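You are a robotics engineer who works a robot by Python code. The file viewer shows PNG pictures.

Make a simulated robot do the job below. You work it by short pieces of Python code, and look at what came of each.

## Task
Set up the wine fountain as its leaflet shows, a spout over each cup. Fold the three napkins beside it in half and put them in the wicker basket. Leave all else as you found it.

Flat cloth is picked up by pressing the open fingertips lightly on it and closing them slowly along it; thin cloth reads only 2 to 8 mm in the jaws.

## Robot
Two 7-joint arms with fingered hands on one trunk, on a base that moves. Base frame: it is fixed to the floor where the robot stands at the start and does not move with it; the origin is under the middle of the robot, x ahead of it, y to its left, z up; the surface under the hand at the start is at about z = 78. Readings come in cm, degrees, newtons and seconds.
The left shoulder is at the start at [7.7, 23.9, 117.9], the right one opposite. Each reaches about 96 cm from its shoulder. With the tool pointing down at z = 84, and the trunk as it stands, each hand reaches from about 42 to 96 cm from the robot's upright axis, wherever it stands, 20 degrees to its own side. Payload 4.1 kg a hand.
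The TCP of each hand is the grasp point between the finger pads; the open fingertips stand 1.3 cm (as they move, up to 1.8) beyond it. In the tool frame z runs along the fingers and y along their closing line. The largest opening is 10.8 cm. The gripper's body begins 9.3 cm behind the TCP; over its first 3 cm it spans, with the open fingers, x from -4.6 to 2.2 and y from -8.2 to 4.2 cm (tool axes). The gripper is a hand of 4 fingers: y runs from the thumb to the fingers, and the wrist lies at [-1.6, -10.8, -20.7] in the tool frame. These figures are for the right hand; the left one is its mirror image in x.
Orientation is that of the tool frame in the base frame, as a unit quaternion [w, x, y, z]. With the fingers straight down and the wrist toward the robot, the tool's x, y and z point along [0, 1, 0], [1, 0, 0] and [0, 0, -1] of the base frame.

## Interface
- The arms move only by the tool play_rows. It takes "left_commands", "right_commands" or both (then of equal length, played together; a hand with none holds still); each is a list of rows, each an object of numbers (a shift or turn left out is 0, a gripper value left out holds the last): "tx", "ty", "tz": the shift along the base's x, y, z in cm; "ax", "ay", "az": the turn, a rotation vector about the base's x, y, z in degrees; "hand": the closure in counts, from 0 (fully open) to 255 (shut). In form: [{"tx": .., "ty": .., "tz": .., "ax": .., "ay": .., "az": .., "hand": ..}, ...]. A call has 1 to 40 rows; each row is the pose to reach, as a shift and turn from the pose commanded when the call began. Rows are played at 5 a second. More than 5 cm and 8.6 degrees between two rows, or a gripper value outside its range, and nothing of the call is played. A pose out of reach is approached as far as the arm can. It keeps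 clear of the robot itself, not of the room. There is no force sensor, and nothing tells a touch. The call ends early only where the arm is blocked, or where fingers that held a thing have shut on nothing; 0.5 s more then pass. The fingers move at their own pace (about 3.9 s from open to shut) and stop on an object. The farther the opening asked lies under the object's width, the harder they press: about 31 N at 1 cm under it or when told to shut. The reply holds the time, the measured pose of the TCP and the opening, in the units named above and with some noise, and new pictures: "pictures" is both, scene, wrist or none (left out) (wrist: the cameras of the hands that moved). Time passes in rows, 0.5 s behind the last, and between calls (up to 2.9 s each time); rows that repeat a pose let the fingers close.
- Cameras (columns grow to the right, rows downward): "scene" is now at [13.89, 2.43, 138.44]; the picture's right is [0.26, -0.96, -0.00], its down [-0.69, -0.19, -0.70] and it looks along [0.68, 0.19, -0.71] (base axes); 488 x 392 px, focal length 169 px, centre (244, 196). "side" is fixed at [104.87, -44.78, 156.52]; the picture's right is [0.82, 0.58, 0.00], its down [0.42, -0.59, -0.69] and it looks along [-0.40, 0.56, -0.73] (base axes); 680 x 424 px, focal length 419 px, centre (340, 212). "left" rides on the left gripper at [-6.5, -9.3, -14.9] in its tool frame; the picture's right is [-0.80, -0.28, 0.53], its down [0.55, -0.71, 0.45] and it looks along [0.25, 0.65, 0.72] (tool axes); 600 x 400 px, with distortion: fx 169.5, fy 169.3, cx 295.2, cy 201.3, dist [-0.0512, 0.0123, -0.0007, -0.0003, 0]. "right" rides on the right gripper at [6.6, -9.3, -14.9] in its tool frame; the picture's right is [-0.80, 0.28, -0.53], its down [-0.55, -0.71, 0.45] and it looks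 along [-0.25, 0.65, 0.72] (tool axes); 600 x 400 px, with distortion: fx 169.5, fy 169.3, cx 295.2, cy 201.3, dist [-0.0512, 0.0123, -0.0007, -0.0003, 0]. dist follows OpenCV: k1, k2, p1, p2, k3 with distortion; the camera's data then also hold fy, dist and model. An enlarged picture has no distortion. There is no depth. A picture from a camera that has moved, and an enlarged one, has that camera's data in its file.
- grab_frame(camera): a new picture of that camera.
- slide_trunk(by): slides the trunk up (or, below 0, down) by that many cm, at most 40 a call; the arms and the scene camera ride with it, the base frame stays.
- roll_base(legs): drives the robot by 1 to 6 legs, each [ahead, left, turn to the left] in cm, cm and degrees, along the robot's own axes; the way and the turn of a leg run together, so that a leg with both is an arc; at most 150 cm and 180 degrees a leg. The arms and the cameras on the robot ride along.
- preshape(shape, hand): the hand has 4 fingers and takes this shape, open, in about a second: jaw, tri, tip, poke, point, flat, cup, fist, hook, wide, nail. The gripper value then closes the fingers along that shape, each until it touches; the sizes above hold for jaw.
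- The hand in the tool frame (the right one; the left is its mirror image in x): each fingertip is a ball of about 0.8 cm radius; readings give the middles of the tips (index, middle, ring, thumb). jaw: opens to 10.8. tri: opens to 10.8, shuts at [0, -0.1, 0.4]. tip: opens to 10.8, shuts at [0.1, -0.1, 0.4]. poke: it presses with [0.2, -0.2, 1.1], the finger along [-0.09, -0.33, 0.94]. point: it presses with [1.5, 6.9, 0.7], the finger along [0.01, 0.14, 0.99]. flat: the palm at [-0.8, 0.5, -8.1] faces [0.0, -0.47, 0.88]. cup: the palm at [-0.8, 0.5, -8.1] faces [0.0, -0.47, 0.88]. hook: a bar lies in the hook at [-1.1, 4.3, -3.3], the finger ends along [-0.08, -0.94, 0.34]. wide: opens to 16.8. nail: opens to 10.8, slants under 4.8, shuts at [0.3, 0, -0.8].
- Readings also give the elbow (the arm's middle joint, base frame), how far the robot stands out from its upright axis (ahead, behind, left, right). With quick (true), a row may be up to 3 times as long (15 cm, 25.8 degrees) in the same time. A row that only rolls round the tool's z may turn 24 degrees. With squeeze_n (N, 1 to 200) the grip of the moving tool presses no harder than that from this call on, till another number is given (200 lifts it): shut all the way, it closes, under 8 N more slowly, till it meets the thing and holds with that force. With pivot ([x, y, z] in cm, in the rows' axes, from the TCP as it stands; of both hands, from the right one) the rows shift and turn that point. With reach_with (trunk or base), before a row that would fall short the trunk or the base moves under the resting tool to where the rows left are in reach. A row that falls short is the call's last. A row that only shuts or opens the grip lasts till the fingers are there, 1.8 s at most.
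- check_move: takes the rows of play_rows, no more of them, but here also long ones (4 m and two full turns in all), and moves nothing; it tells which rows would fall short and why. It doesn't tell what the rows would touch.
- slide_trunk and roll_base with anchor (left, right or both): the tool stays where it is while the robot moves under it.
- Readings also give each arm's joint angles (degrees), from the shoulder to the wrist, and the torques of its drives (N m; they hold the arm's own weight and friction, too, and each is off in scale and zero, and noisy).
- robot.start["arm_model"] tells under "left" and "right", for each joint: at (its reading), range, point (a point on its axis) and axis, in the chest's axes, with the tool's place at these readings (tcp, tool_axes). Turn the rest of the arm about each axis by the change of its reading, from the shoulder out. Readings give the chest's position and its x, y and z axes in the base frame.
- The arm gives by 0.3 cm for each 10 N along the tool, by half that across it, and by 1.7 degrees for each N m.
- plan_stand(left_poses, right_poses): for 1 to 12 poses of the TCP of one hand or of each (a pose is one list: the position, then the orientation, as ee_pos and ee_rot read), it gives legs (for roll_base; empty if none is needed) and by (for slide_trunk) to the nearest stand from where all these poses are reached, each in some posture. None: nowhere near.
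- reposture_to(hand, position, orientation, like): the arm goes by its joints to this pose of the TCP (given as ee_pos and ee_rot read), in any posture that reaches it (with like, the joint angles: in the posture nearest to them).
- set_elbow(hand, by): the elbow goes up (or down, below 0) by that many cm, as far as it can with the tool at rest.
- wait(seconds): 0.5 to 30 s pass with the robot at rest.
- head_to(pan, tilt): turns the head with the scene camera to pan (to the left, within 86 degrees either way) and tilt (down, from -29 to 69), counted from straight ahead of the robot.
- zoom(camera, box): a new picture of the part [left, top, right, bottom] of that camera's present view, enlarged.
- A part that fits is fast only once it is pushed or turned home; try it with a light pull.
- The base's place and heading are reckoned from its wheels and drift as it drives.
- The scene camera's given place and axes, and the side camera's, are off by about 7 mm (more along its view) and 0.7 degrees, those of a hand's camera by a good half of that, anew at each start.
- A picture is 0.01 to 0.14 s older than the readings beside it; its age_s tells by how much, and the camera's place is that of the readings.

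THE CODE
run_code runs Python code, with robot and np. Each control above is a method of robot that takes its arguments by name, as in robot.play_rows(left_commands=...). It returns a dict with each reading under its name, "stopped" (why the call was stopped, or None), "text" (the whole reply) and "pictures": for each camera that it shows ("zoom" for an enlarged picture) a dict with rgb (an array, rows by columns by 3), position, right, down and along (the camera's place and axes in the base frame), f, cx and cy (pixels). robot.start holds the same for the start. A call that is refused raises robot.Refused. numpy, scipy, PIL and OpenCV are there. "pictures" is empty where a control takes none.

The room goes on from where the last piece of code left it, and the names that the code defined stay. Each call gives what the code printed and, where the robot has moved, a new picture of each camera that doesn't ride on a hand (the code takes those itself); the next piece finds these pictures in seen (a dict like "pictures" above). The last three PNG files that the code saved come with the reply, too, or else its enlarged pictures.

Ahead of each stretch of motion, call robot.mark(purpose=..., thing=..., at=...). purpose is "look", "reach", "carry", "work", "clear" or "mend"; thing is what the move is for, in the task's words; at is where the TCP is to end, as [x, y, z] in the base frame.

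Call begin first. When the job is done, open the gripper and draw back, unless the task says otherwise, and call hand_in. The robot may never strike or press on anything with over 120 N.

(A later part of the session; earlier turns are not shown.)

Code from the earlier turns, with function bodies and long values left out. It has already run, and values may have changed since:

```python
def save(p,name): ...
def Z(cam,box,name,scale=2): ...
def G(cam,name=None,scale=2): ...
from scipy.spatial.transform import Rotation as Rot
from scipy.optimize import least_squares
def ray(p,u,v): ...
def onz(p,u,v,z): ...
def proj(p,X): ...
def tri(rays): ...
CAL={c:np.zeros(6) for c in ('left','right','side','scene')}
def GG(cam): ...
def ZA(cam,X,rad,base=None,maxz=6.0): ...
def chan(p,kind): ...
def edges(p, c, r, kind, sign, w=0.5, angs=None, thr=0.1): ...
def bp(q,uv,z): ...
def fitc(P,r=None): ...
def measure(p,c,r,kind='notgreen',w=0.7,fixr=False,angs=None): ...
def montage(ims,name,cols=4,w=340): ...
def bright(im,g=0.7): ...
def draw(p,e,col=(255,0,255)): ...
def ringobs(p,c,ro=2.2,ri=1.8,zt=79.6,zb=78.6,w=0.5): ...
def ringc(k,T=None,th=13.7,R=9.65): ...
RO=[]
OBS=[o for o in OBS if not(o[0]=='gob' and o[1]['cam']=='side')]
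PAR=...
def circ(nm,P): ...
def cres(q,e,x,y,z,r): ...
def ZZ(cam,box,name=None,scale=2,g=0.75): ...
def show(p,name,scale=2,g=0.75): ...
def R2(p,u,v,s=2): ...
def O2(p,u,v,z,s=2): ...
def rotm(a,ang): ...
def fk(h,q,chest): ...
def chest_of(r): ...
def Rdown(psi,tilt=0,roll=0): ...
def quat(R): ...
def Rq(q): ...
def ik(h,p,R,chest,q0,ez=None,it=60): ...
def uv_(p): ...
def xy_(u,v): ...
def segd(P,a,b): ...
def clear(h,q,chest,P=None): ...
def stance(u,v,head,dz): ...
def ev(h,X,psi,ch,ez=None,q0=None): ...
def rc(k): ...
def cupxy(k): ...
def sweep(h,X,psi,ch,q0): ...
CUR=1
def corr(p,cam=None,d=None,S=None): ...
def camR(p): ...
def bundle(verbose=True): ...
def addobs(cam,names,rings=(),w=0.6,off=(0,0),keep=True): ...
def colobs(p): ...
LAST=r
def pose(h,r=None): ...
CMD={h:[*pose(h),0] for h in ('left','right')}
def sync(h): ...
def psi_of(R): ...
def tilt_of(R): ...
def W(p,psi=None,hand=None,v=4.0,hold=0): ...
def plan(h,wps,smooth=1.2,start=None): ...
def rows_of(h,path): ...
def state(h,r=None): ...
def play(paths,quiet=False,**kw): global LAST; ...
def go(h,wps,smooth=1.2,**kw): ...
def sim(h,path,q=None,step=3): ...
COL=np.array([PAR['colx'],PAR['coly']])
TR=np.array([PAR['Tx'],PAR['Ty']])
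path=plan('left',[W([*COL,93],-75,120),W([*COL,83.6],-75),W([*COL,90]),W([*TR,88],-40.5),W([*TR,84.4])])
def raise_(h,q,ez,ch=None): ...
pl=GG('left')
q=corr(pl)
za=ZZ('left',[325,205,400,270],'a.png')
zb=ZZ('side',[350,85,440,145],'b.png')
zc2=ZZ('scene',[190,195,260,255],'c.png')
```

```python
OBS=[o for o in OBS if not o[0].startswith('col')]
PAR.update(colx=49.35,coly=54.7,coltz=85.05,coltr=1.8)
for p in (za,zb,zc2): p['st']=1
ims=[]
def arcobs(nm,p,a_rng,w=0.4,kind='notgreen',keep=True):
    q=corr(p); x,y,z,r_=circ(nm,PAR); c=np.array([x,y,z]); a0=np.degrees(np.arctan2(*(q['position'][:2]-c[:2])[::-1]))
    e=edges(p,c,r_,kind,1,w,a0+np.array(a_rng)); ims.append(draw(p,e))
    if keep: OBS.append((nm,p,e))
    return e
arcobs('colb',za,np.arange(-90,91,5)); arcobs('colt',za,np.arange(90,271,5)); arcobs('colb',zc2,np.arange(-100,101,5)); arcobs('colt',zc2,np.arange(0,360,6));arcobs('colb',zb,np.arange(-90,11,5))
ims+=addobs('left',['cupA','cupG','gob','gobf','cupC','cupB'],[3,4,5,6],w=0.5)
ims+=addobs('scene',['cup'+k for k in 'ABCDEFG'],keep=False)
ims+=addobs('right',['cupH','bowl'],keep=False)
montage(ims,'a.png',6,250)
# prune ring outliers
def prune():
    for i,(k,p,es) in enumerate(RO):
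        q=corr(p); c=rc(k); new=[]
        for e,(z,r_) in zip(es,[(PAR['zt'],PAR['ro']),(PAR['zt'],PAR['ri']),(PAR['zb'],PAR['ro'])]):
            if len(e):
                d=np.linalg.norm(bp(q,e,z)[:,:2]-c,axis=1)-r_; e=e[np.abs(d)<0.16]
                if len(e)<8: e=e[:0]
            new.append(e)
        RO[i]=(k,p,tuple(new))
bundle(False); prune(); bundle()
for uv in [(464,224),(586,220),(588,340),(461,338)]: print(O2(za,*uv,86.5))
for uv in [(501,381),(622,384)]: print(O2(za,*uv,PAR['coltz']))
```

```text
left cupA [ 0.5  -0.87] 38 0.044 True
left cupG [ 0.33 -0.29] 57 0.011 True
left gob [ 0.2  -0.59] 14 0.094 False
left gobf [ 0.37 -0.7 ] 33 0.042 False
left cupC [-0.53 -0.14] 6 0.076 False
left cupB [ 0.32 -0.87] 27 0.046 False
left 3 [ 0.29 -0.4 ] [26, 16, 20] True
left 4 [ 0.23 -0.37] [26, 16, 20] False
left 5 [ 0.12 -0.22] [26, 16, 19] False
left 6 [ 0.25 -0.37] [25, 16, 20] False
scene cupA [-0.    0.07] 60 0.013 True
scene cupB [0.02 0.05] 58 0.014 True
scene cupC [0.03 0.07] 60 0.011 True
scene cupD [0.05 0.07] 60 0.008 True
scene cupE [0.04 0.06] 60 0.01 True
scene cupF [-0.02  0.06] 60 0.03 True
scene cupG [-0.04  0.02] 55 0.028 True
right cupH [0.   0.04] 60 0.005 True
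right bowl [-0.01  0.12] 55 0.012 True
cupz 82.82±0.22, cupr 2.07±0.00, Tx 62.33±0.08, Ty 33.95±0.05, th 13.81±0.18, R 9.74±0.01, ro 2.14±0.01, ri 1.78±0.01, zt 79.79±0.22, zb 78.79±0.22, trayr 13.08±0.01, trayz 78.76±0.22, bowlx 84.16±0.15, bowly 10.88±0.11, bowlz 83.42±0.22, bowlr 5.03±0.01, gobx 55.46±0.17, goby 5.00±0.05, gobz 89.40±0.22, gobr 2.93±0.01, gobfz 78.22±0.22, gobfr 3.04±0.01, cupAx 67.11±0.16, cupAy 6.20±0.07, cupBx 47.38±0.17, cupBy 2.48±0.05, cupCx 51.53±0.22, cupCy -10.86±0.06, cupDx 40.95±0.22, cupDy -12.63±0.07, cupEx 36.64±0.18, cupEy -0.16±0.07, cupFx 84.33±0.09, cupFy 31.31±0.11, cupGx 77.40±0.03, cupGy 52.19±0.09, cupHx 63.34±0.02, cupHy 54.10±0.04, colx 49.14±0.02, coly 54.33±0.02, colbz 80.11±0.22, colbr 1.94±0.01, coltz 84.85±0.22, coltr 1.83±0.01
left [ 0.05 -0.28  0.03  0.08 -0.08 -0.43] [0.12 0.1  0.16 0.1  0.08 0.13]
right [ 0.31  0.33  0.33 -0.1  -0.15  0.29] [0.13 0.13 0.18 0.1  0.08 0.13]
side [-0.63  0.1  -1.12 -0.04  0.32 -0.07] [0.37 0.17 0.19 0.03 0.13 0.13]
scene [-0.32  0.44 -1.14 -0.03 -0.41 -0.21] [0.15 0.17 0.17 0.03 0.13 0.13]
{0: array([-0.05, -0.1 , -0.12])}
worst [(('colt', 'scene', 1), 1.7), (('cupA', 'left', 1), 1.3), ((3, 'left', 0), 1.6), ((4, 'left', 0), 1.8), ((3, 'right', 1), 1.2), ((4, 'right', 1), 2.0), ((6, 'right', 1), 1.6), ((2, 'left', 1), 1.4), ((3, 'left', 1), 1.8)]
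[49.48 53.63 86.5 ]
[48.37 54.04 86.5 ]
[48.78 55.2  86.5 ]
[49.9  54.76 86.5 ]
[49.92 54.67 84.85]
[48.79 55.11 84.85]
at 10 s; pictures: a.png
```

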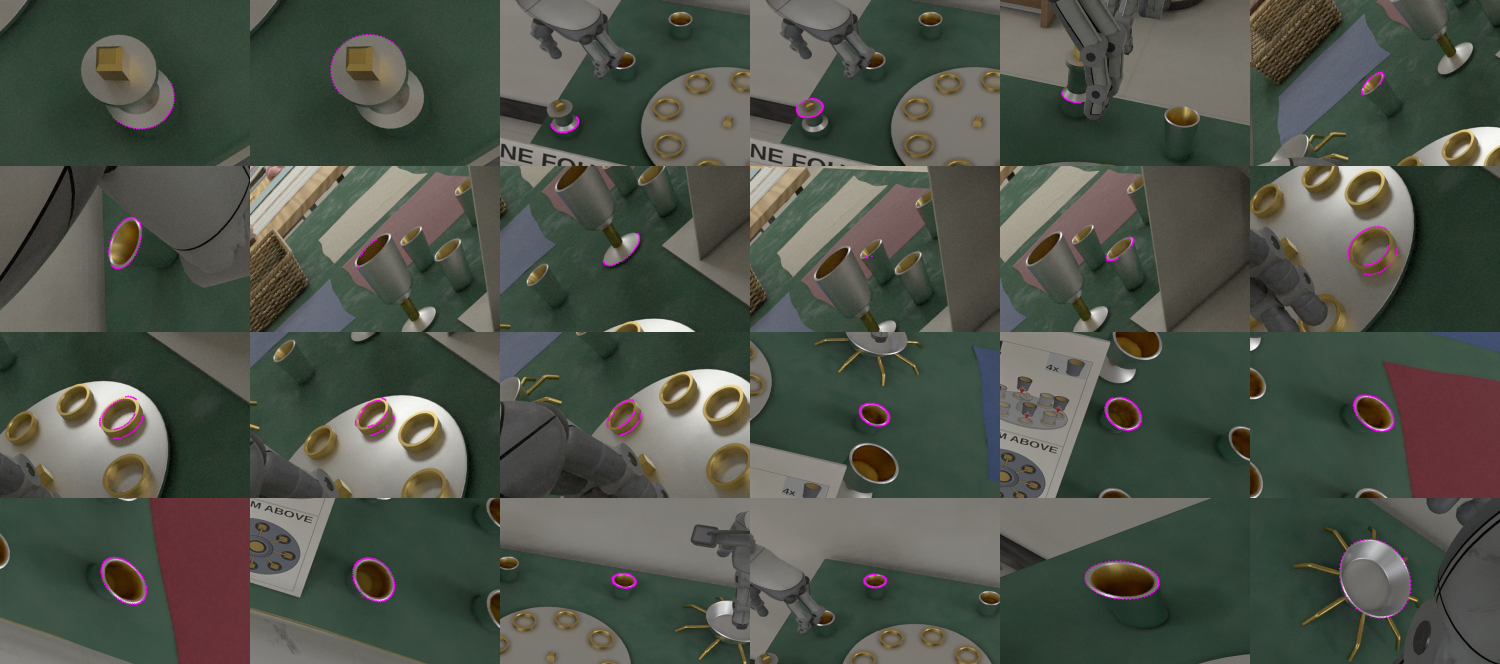

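```python
COL=np.array([PAR['colx'],PAR['coly']]); TR=np.array([PAR['Tx'],PAR['Ty']])
for psi in (-80,-92):
    path=plan('left',[W([*COL,89.5],psi,120),W([*COL,83.5]),W([*COL,89]),W([*TR,88],psi+34.3),W([*TR,84.3])])
    for ez in (128,134):
        q0=raise_('left',LAST['left_joint angles'],ez); print(psi,ez,q0); q=sim('left',path,q0,step=4)
```

```text
-80 128 [ 52.98  67.35 -72.2   96.13 117.03 -53.21 -74.61]
0 [67. 37.] 91.0 -80 [ 52.  68. -72.  97. 117. -52. -75.] 0.0 [43. 61.] 128.0 [23. 20. 18. 19. 18. 14.]
4 [63. 38.] 88.0 -80 [ 48.  71. -74. 103. 114. -46. -75.] 0.0 [40. 62.] 128.0 [24. 20. 15. 15. 14. 11.]
8 [67. 24.] 88.0 -59 [ 54.  61. -85. 111.  76. -29. -16.] 0.0 [46. 58.] 125.0 [20. 13. 11. 12. 14.  8.]
12 [69. 15.] 84.0 -46 [ 46.  46. -79. 104.  47. -35.  14.] 0.0 [47. 51.] 116.0 [10.  3.  5. 11. 14.  9.]
-80 134 [ 69.96  67.11 -96.76  94.06 133.79 -43.53 -85.03]
0 [67. 37.] 91.0 -80 [ 69.  68. -97.  95. 134. -43. -86.] 0.0 [47. 59.] 134.0 [26. 23. 20. 20. 18. 14.]
4 [63. 38.] 88.0 -80 [  66.   70. -100.  102.  131.  -36.  -86.] 0.0 [45. 60.] 133.0 [26. 22. 16. 15. 14. 11.]
8 [67. 24.] 88.0 -59 [  90.   50. -131.  109.  124.    3.  -43.] 0.0 [56. 48.] 139.0 [27. 22. 14. 13. 14.  8.]
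12 [69. 15.] 84.0 -46 [  95.   26. -140.  101.  146.   20.  -36.] 0.0 [60. 33.] 138.0 [26. 22. 14. 12. 14.  9.]
-92 128 [ 52.98  67.35 -72.2   96.13 117.03 -53.21 -74.61]
0 [67. 37.] 91.0 -83 [ 52.  67. -72.  96. 117. -55. -78.] 0.0 [43. 60.] 128.0 [23. 20. 19. 20. 18. 15.]
4 [63. 38.] 88.0 -92 [ 49.  68. -73. 100. 116. -56. -85.] 0.0 [42. 61.] 127.0 [23. 19. 16. 17. 15. 13.]
8 [67. 24.] 88.0 -71 [ 56.  59. -82. 107.  94. -36. -41.] 0.0 [47. 57.] 125.0 [20. 14. 12. 14. 16. 10.]
12 [69. 15.] 84.0 -58 [ 53.  46. -84. 101.  65. -31.  -6.] 0.0 [50. 51.] 119.0 [12.  7.  8. 13. 16. 11.]
-92 134 [ 69.96  67.11 -96.76  94.06 133.79 -43.53 -85.03]
0 [67. 37.] 91.0 -83 [ 69.  67. -96.  94. 134. -45. -88.] 0.0 [47. 58.] 134.0 [25. 23. 20. 20. 18. 15.]
4 [63. 38.] 88.0 -92 [ 66.  68. -98.  98. 131. -46. -95.] 0.0 [46. 59.] 132.0 [25. 22. 17. 17. 15. 13.]
8 [67. 24.] 88.0 -71 [  79.   55. -113.  105.  121.  -16.  -56.] 0.0 [53. 52.] 135.0 [24. 20. 16. 15. 16. 10.]
12 [69. 15.] 84.0 -58 [  91.   32. -134.   99.  129.   10.  -35.] 0.0 [60. 37.] 136.0 [25. 21. 16. 14. 16. 11.]
at 10 s; pictures: none, as the robot has not moved
```

```python
robot.mark(purpose='reach',thing='column of the wine fountain',at=[*map(float,COL),83.5])
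LAST=robot.set_elbow(hand='left',by=14.5); state('left')
r=go('left',[W([*COL,89.3],-92,128,v=2.5)])
def look(h,X,rad,name=None):
    p=ZA(h,X,rad); p['st']=CUR
    if name: show(p,name)
    return p
p=look('left',[*COL,84],4,'a.png'); ims=[]
e=arcobs('colt',p,np.arange(90,271,5),keep=False); print(fitc(bp(corr(p),e,PAR['coltz']),PAR['coltr'])[0]-COL)
```

```text
left t 11.1 pos [55.2  54.98 91.1 ] err [-0.05 -0.08  0.1 ] psi -80.1 tilt [-0.02  0.23] open 6.07 
   q [58.7, 67.9, -80.3, 95.6, 122.2, -50.0, -77.8] elbow uvz [45. 60.] 130.0 clr [24. 21. 20. 21. 19. 15.] 
   tau [19.25, 9.87, 9.72, 0.94, -0.02, -0.08, -0.22] tips [[-0.9, 3.75, 0.41], [0.91, 3.79, 0.4], [2.75, -0.81, -5.84], [0.48, -3.75, 0.28]] stopped None
left t 12.3 pos [49.07 54.27 89.37] err [-0.07 -0.06  0.07] psi -91.7 tilt [-0.23 -0.11] open 5.35 
   q [55.8, 71.2, -81.7, 102.2, 121.1, -52.2, -86.9] elbow uvz [42. 61.] 130.0 clr [25. 21. 17. 17. 14. 13.] 
   tau [18.54, 10.62, 9.23, 1.18, 0.25, -0.19, -0.2] tips [[-0.88, 3.41, 0.34], [0.91, 3.51, 0.38], [2.76, -0.74, -6.04], [0.25, -3.52, 0.29]] stopped None
[0.04 0.02]
at 12 s; pictures: scene, side, a.png
```

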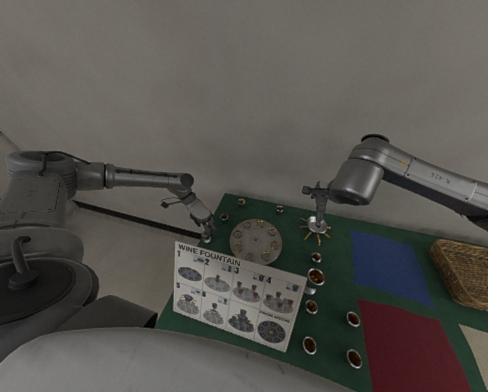

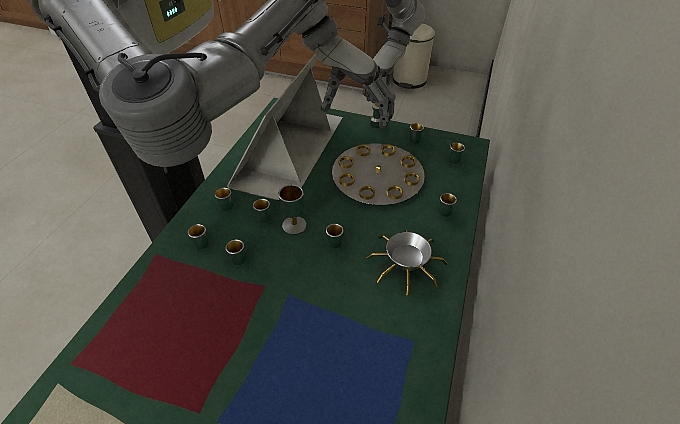

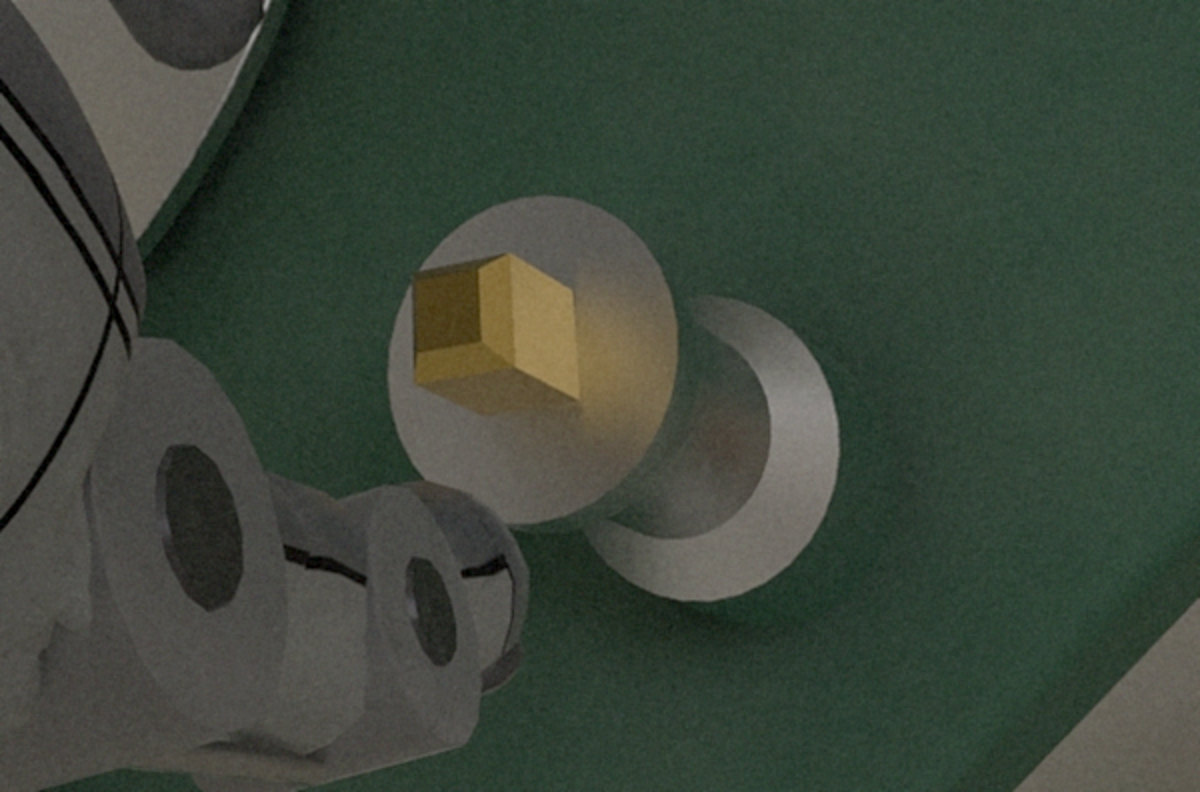

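```python
CMD['left'][0]=CMD['left'][0]+[-0.07,-0.06,0.08]
r=go('left',[W([COL[0]+.02,COL[1]+.01,83.5],v=1.8)],quiet=True)
def grip(h,g,n=2,**kw): return play({h:[(CMD[h][0],CMD[h][1],g)]*n},**kw)
r=grip('left',255,1,squeeze_n=20)
p=look('left',[*COL,83],5,'a.png'); p2=look('scene',[*COL,83],6,'b.png')
```

```text
left t 16.1 pos [49.1  54.32 83.55] err [-0.06 -0.02  0.05] psi -92.1 tilt [-0.34  0.01] open 1.82 
   q [51.6, 65.3, -82.3, 94.6, 120.1, -50.8, -91.9] elbow uvz [43. 60.] 126.2 clr [22. 17. 15. 16. 16. 14.] 
   tau [18.43, 10.3, 8.44, 1.31, 0.25, -0.22, -0.28] tips [[-0.98, 1.31, 0.48], [1.02, 1.42, 0.5], [2.66, -0.72, -6.52], [0.1, -2.15, 0.23]] stopped None
at 16 s; pictures: scene, side, a.png, b.png
```

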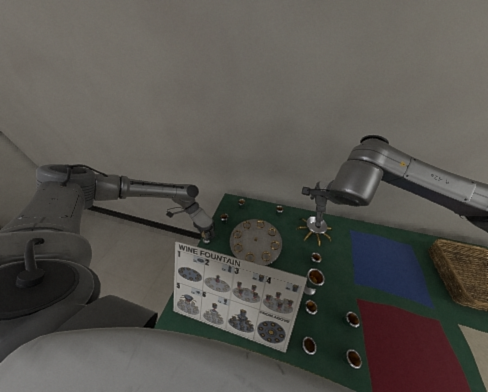

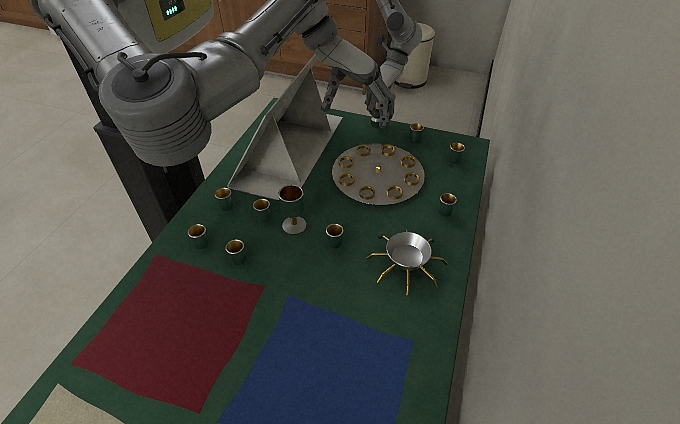

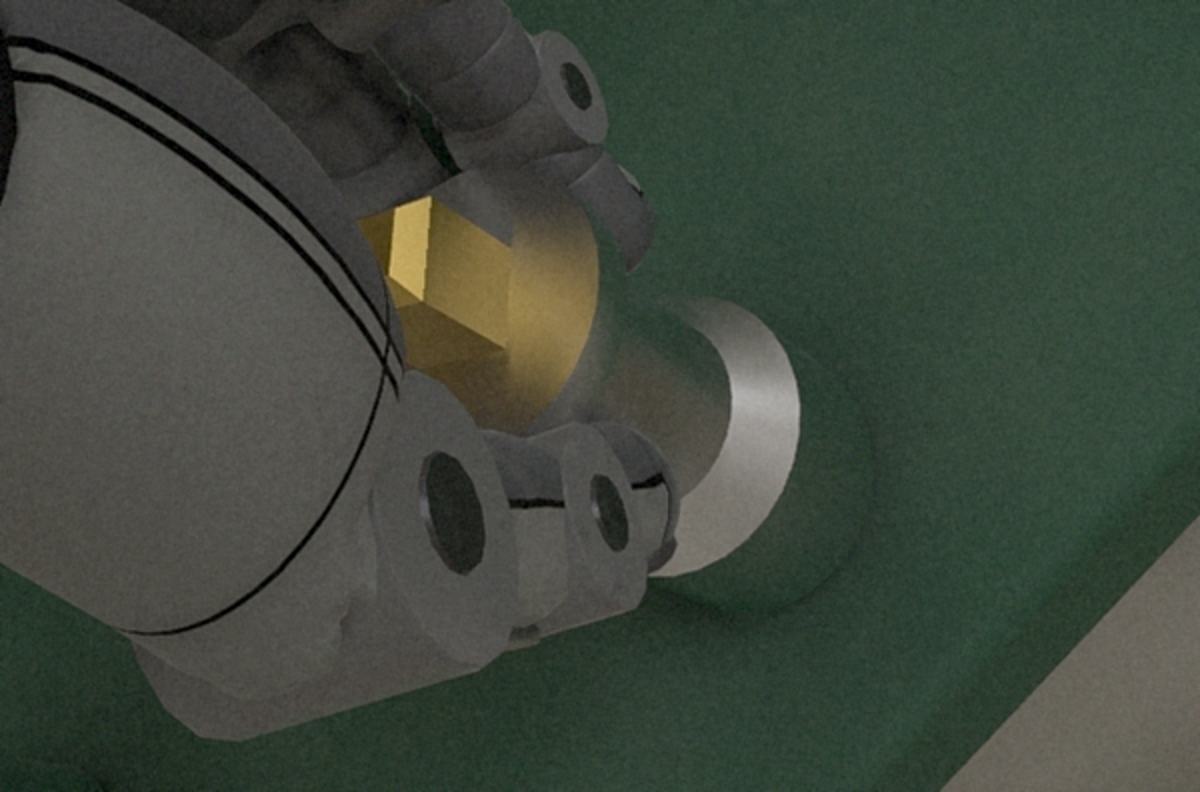

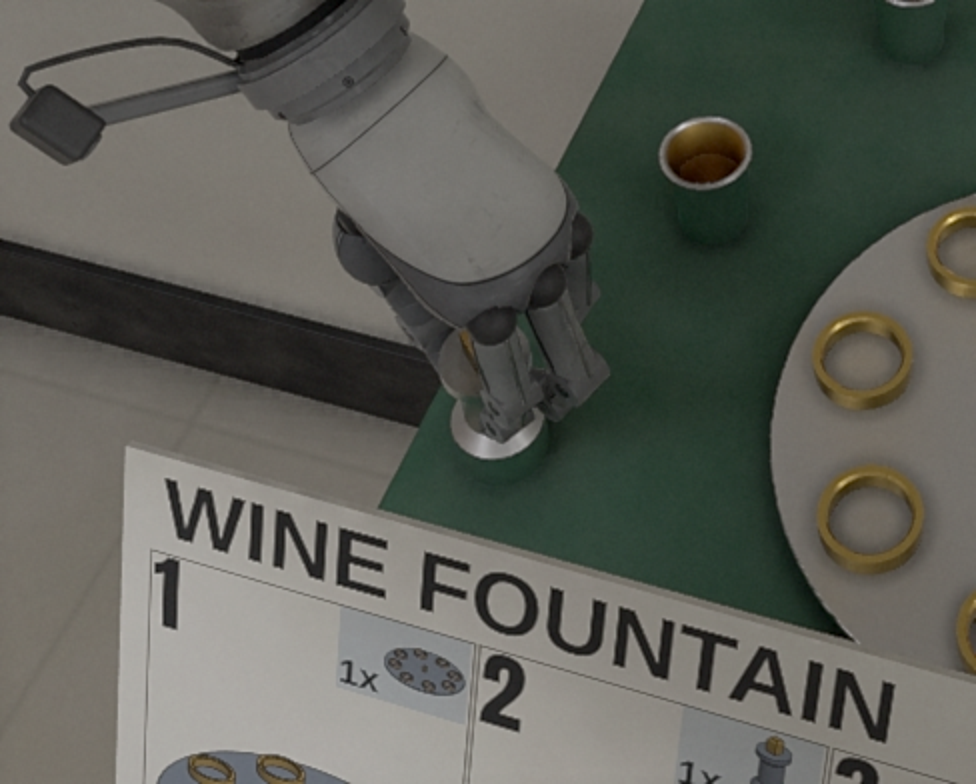

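```python
robot.mark(purpose='carry',thing='column of the wine fountain',at=[*map(float,TR),84.3])
psi=-92+34.3; Rr=Rdown(psi); off=(Rr@[0.11,-0.24,0])[:2]
r=go('left',[W([*COL,87.5],v=2),W([*(COL*0.85+TR*0.15),88.5],v=2.5),W([*(TR-off),88.2],psi,v=3),W([*(TR-off),86.9],v=1.2)])
p=look('left',[*TR,84],5,'a.png'); p2=look('scene',[*TR,83],5,'b.png'); p3=look('side',[*TR,83],5,'c.png')
```

```text
left t 19.2 pos [62.42 33.62 86.92] err [ 0.06 -0.07  0.02] psi -58.0 tilt [-0.03  0.11] open 1.62 
   q [60.5, 48.7, -92.4, 105.4, 63.0, -26.4, 2.5] elbow uvz [51. 51.] 123.7 clr [16. 10. 11. 13. 16. 10.] 
   tau [21.17, 6.77, 10.53, 3.05, -0.88, 0.94, -0.24] tips [[-0.92, 1.26, 0.45], [0.9, 1.34, 0.31], [2.74, -0.49, -7.04], [0.1, -2.01, 0.2]] stopped None
at 19 s; pictures: scene, side, a.png, b.png, c.png
```

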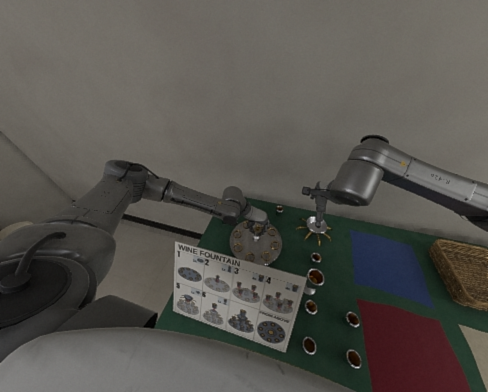

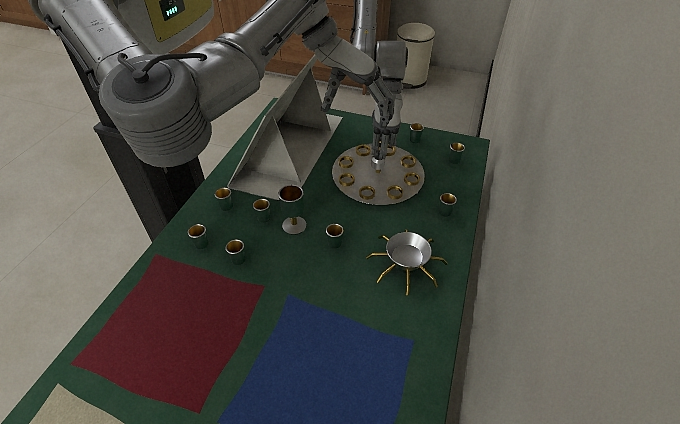

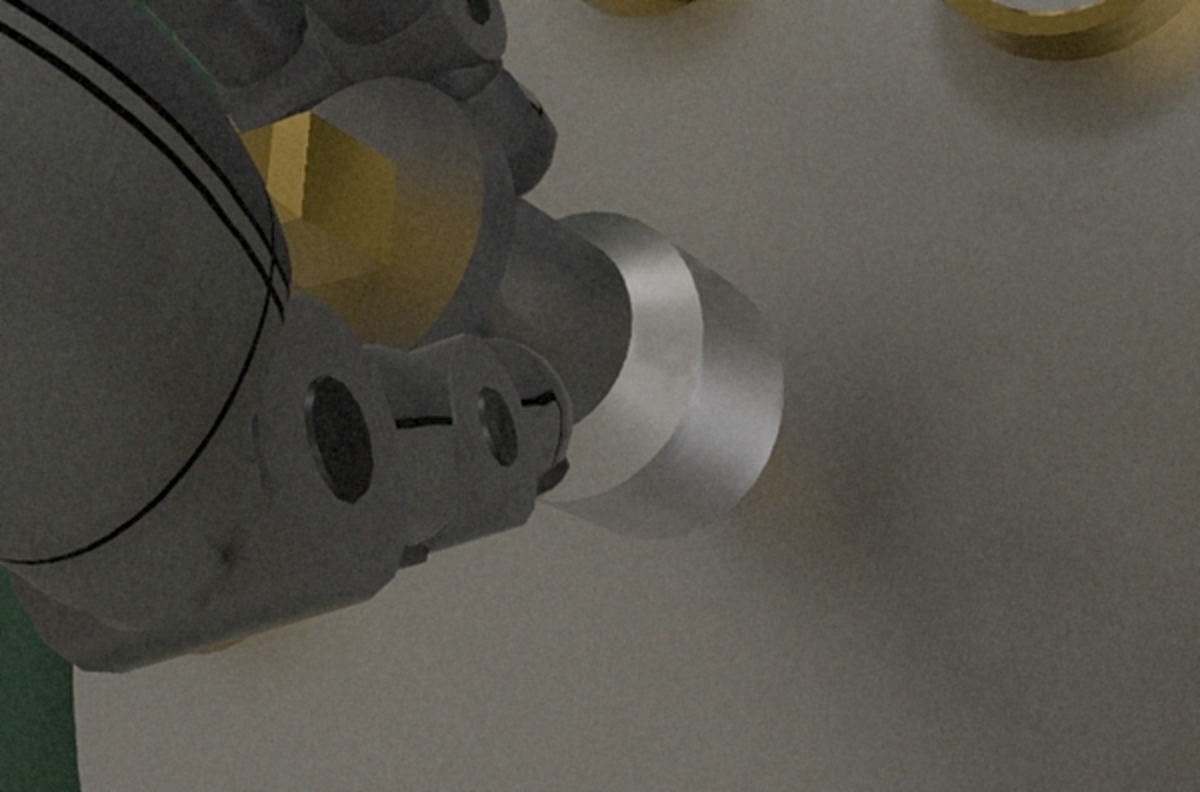

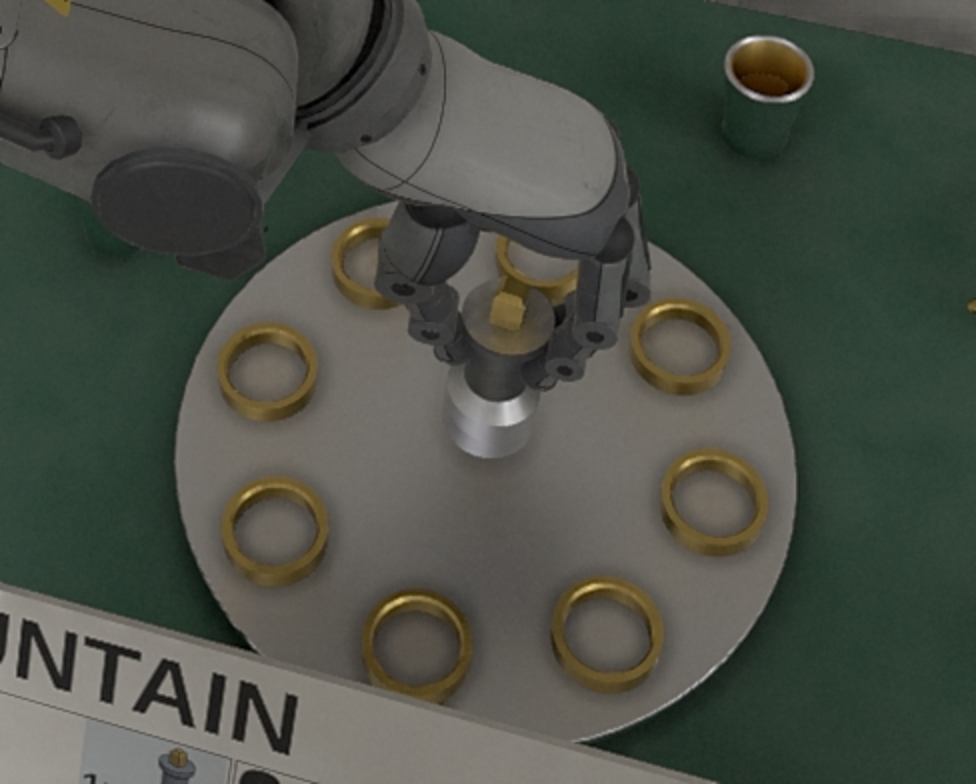

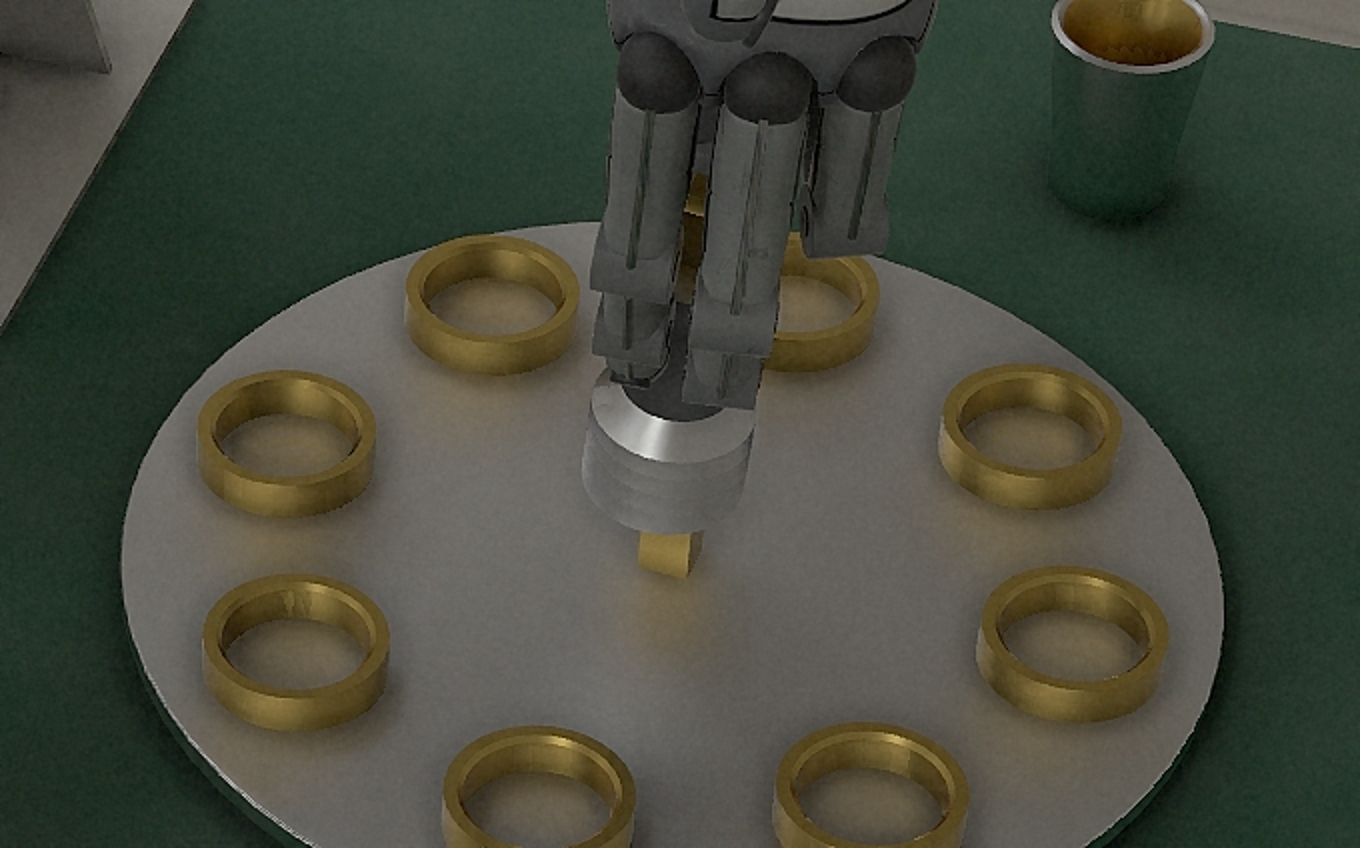

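```python
pa,pb,pc3=p,p2,p3
ims=addobs('left',[],[4,5,3,6],w=0.4)+addobs('scene',['cupF'],[0,3,2,5,6,7],w=0.4,keep=False)+addobs('side',[],[0,1,4,5,6,7],w=0.4,keep=False)
pR=look('right',[*TR,83],5,'b.png')
def cdist(q,uv,C,R,z,r_):
    a=np.radians(np.arange(0,360,1.0)); P=C+np.c_[r_*np.cos(a),r_*np.sin(a),np.full(360,z)]@R.T; c=proj(q,P)
    out=[]
    for x in uv:
        i=np.argmin(np.linalg.norm(c-x,axis=1)); t=c[(i+1)%360]-c[i-1]; t/=np.linalg.norm(t); d=x-c[i]
        out.append((d[0]*t[1]-d[1]*t[0])/q['f']*np.linalg.norm(P[i]-q['position']))
    return np.array(out)
def fitpose(circs,pts,x0,prior=None):
    def f(x):
        C=x[:3];R=Rot.from_rotvec(np.radians([x[3],x[4],0])).as_matrix()@rotm([0,0,1],x[5]); o=[]
        for p_,z,r_,uv in circs: o.append(cdist(corr(p_),np.array(uv,float),C,R,z,r_))
        for p_,X,uv in pts:
            q=corr(p_); P=C+R@np.array(X); o.append((proj(q,P)[0]-np.array(uv))/q['f']*np.linalg.norm(P-q['position']))
        o.append((x-x0)*(np.array([.01,.01,.01,.001,.001,.001]) if prior is None else prior))
        return np.concatenate(o)
    s=least_squares(f,x0,loss='soft_l1',f_scale=.04,diff_step=1e-5,x_scale=[1,1,1,10,10,10]); return s.x,s.fun
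h=lambda L:np.array(L)/2
circs=[(pa,6.9,1.83,h([(350,86),(392,77),(440,90),(472,130),(484,190),(478,240),(455,300),(415,345)])),
(pa,2.17,1.94,h([(560,218),(600,211),(650,228),(690,275),(703,340),(695,395),(660,452),(610,490),(565,501)])),
(pa,0,1.94,h([(770,335),(783,385),(777,440),(750,490),(700,528),(660,539)])),
(pc3,2.17,1.94,h([(591,405),(603,433),(635,455),(675,462),(720,452),(750,427)])),
(pc3,0,1.94,h([(584,478),(600,507),(635,528),(665,532),(705,524),(736,502)])),
(pb,6.9,1.83,h([(464,312),(475,290),(554,322),(540,345),(510,354),(478,341)])),
(pb,0,1.94,h([(452,438),(468,453),(490,458),(512,452),(527,436)]))]
pts=[(pa,(-.6,.6,8.4),h((301,219))),(pa,(-.6,-.6,8.4),h((311,112))),(pa,(-.6,.6,6.9),h((388,265))),(pa,(-.6,-.6,6.9),h((396,163)))]
x,res=fitpose(circs,pts,np.array([*TR,81.3,0,0,13.8])); print(x,'TR',TR); print(res.round(2))
```

```text
left 4 [-0.04  0.13] [26, 16, 20] True
left 5 [-0.03  0.13] [26, 16, 15] True
left 3 [-0.01  0.2 ] [26, 16, 20] True
left 6 [-0.02  0.14] [26, 16, 16] True
scene cupF [-0.01  0.06] 57 0.031 True
0 None
scene 3 [0.02 0.06] [26, 16, 20] True
scene 2 [0.01 0.06] [26, 16, 20] True
scene 5 [0.03 0.04] [26, 16, 20] True
scene 6 [0.02 0.05] [26, 16, 20] True
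scene 7 [0.01 0.05] [26, 16, 20] True
side 0 [-0.01  0.  ] [26, 16, 20] True
side 1 [-0.01  0.  ] [26, 16, 20] True
side 4 [-0.02 -0.02] [26, 16, 20] True
side 5 [-0.01 -0.02] [26, 16, 20] True
side 6 [-0.01 -0.03] [26, 16, 20] True
side 7 [-0.01 -0.  ] [26, 16, 20] True
[62.   33.9  81.35  2.15  5.35 11.33] TR [62.33 33.95]
[-0.    0.02  0.02  0.02 -0.   -0.03 -0.06 -0.03  0.    0.02  0.08  0.08  0.06  0.01  0.02  0.02  0.01  0.09  0.04 -0.01 -0.02 -0.   -0.   -0.07
 -0.1  -0.05  0.05  0.17  0.18 -0.01 -0.07 -0.08 -0.03  0.07  0.09  0.14  0.17 -0.01  0.02 -0.01  0.05  0.14 -0.   -0.02  0.02  0.06 -0.02 -0.02
 -0.   -0.01  0.01  0.    0.01  0.01 -0.   -0.    0.    0.    0.01 -0.  ]
at 19 s; pictures: b.png
```

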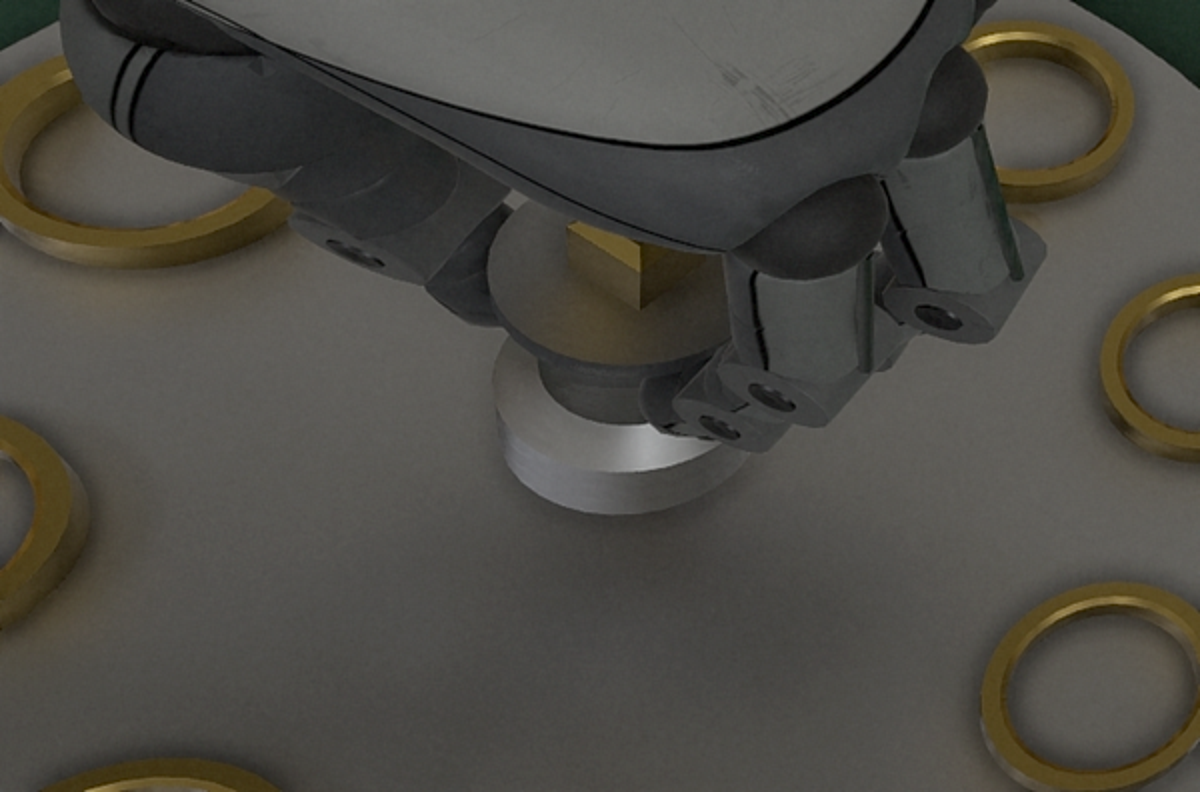

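```python
bundle(False); TR=np.array([PAR['Tx'],PAR['Ty']]); print(TR,PAR['th'],PAR['zb'],CAL['left'],PAR['colbz'],PAR['coltz'])
def localfix(p,ks):
    # shift this picture's camera so that the rings seen now fall on the model
    b=GG(p['cam']); ds=[]
    for k in ks:
        c=np.r_[rc(k),PAR['zt']]; z=ZA(p['cam'],c,3.2,b); z['st']=CUR; m=ringobs(z,c,PAR['ro'],PAR['ri'],PAR['zt'],PAR['zb'],0.35)
        if m is not None: ds.append(m[0][:2]-rc(k))
    d=np.median(ds,0); print(p['cam'],'local',d); q=dict(p); q['position']=np.array(p['position'])-np.r_[d,0]; return q
A_,B_,C_,D_=localfix(pa,[4,5,6]),localfix(pb,[3,5,6,7]),localfix(pc3,[0,4,5,7]),localfix(pR,[4,5,6,7])
def mk(hb):
    c=[(A_,6.9,1.83,circs[0][3]),(A_,hb,1.94,circs[1][3]),(A_,0,1.94,circs[2][3]),(C_,hb,1.94,circs[3][3]),(C_,0,1.94,circs[4][3]),(B_,6.9,1.83,circs[5][3]),(B_,0,1.94,circs[6][3]),
    (D_,6.9,1.83,h([(500,222),(488,265),(500,312),(540,348),(610,367),(670,363),(715,347)])),(D_,hb,1.94,h([(494,380),(505,418),(545,455),(610,472),(670,467),(715,446)])),(D_,0,1.94,h([(515,473),(555,502),(615,515),(675,507),(720,483)]))]
    pt=[(A_,*t[1:]) for t in pts]+[(D_,(-.6,-.6,6.9),h((640,309))),(D_,(-.6,-.6,8.4),h((640,271))),(D_,(-.6,.6,8.4),h((567,231))),(D_,(-.6,.6,6.9),h((568,271)))]
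    return c,pt
for hb in (2.17,2.3,2.4):
    x,res=fitpose(*mk(hb),np.array([*TR,81.3,0,0,13.8])); print(hb,x,x[:2]-TR,res.std())
print(res.round(2))
```

```text
[62.3  34.06] 13.789409525030107 78.92267865444676 [ 0.04 -0.33  0.02  0.05 -0.13 -0.38] 80.25469989952936 85.01867632609496
left local [-0.01  0.03]
scene local [0.02 0.05]
side local [-0.01 -0.01]
right local [-0.    0.09]
2.17 [62.04 33.89 81.53  2.18  4.31 12.73] [-0.26 -0.18] 0.054155808778695504
2.3 [62.02 33.89 81.5   2.17  4.43 12.93] [-0.28 -0.17] 0.052289845548517
2.4 [62.02 33.89 81.48  2.17  4.48 13.06] [-0.28 -0.18] 0.05924191495162653
[-0.    0.02  0.04  0.07  0.06  0.03  0.    0.03  0.12  0.09  0.07  0.01 -0.04 -0.09 -0.08 -0.06 -0.02  0.08  0.03 -0.01 -0.01  0.02  0.03 -0.04
 -0.12 -0.13 -0.07  0.04  0.09  0.06  0.03  0.01  0.05  0.11  0.1   0.11  0.12  0.04  0.09  0.05  0.07  0.07 -0.04 -0.02  0.05  0.14 -0.03  0.06
  0.   -0.04 -0.04 -0.03 -0.01  0.14  0.07 -0.03 -0.08 -0.1  -0.03  0.06  0.01 -0.03 -0.05  0.    0.04 -0.03  0.03 -0.01  0.07  0.    0.03  0.01
  0.01  0.01  0.03  0.01  0.01 -0.11  0.02 -0.11 -0.   -0.    0.    0.    0.   -0.  ]
at 19 s; pictures: 240_zoom.png, 241_zoom.png, 242_zoom.png
```

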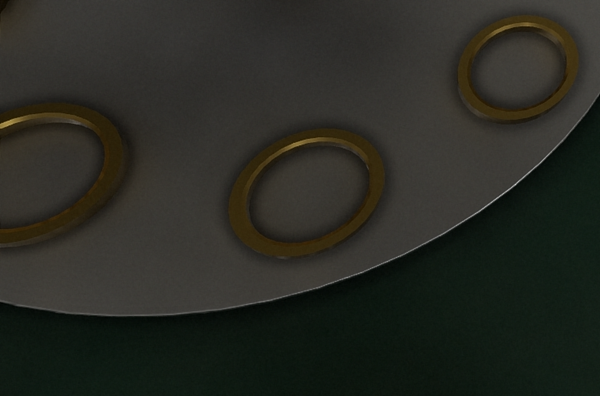

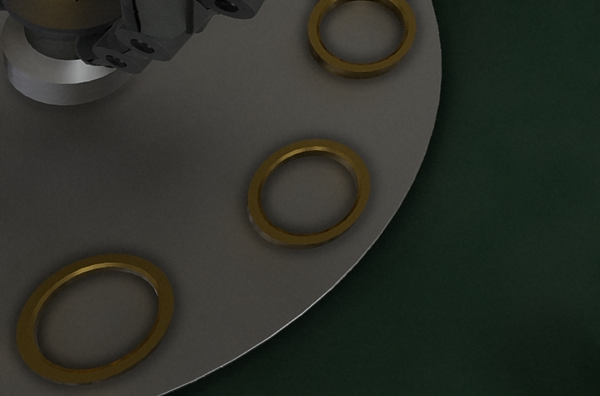

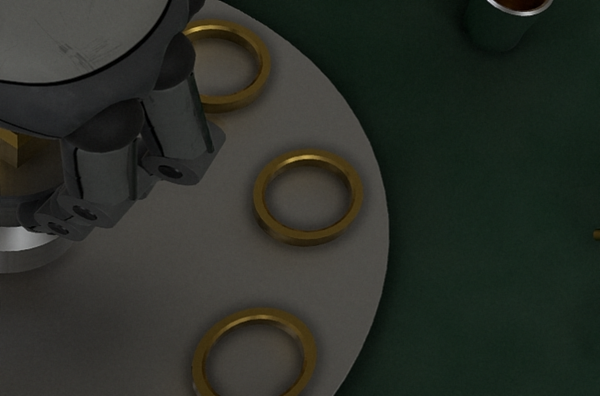

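```python
def objmove(h_,C,Robj,C2,R2_):
    # command pose that brings the held thing from (C,Robj) to (C2,R2_)
    p0,R0,_=CMD[h_]; dR=R2_@Robj.T
    return np.array(C2)+dR@(p0-np.array(C)),dR@R0
x=np.array([62.02,33.89,81.5,2.17,4.4,12.9]); Ro=Rot.from_rotvec(np.radians([x[3],x[4],0])).as_matrix()@rotm([0,0,1],x[5])
P1,R1=objmove('left',x[:3],Ro,[*TR,81.1],rotm([0,0,1],13.8)); print(P1,tilt_of(R1))
r=go('left',[W(P1,R1,v=0.5,hold=1),W(P1+[0,0,-2.2],v=0.55)])
p=look('left',[*TR,82],5,'a.png'); p3=look('side',[*TR,81],5,'c.png')
```

```text
[62.23 34.07 86.51] [-2.1  -4.43  0.09]
left t 21.3 pos [62.26 34.01 84.46] err [ 0.03 -0.06  0.15] psi -56.8 tilt [-2.17 -4.36] open 1.65 
   q [53.6, 48.7, -89.5, 103.5, 54.5, -22.1, 3.6] elbow uvz [49. 52.] 120.3 clr [14.  7.  7. 11. 14.  9.] 
   tau [19.26, 6.5, 8.08, 3.01, -0.64, 0.36, -0.23] tips [[-0.92, 1.26, 0.45], [0.9, 1.34, 0.31], [2.74, -0.49, -7.04], [0.1, -2.01, 0.2]] stopped None
at 21 s; pictures: scene, side, a.png, c.png
```

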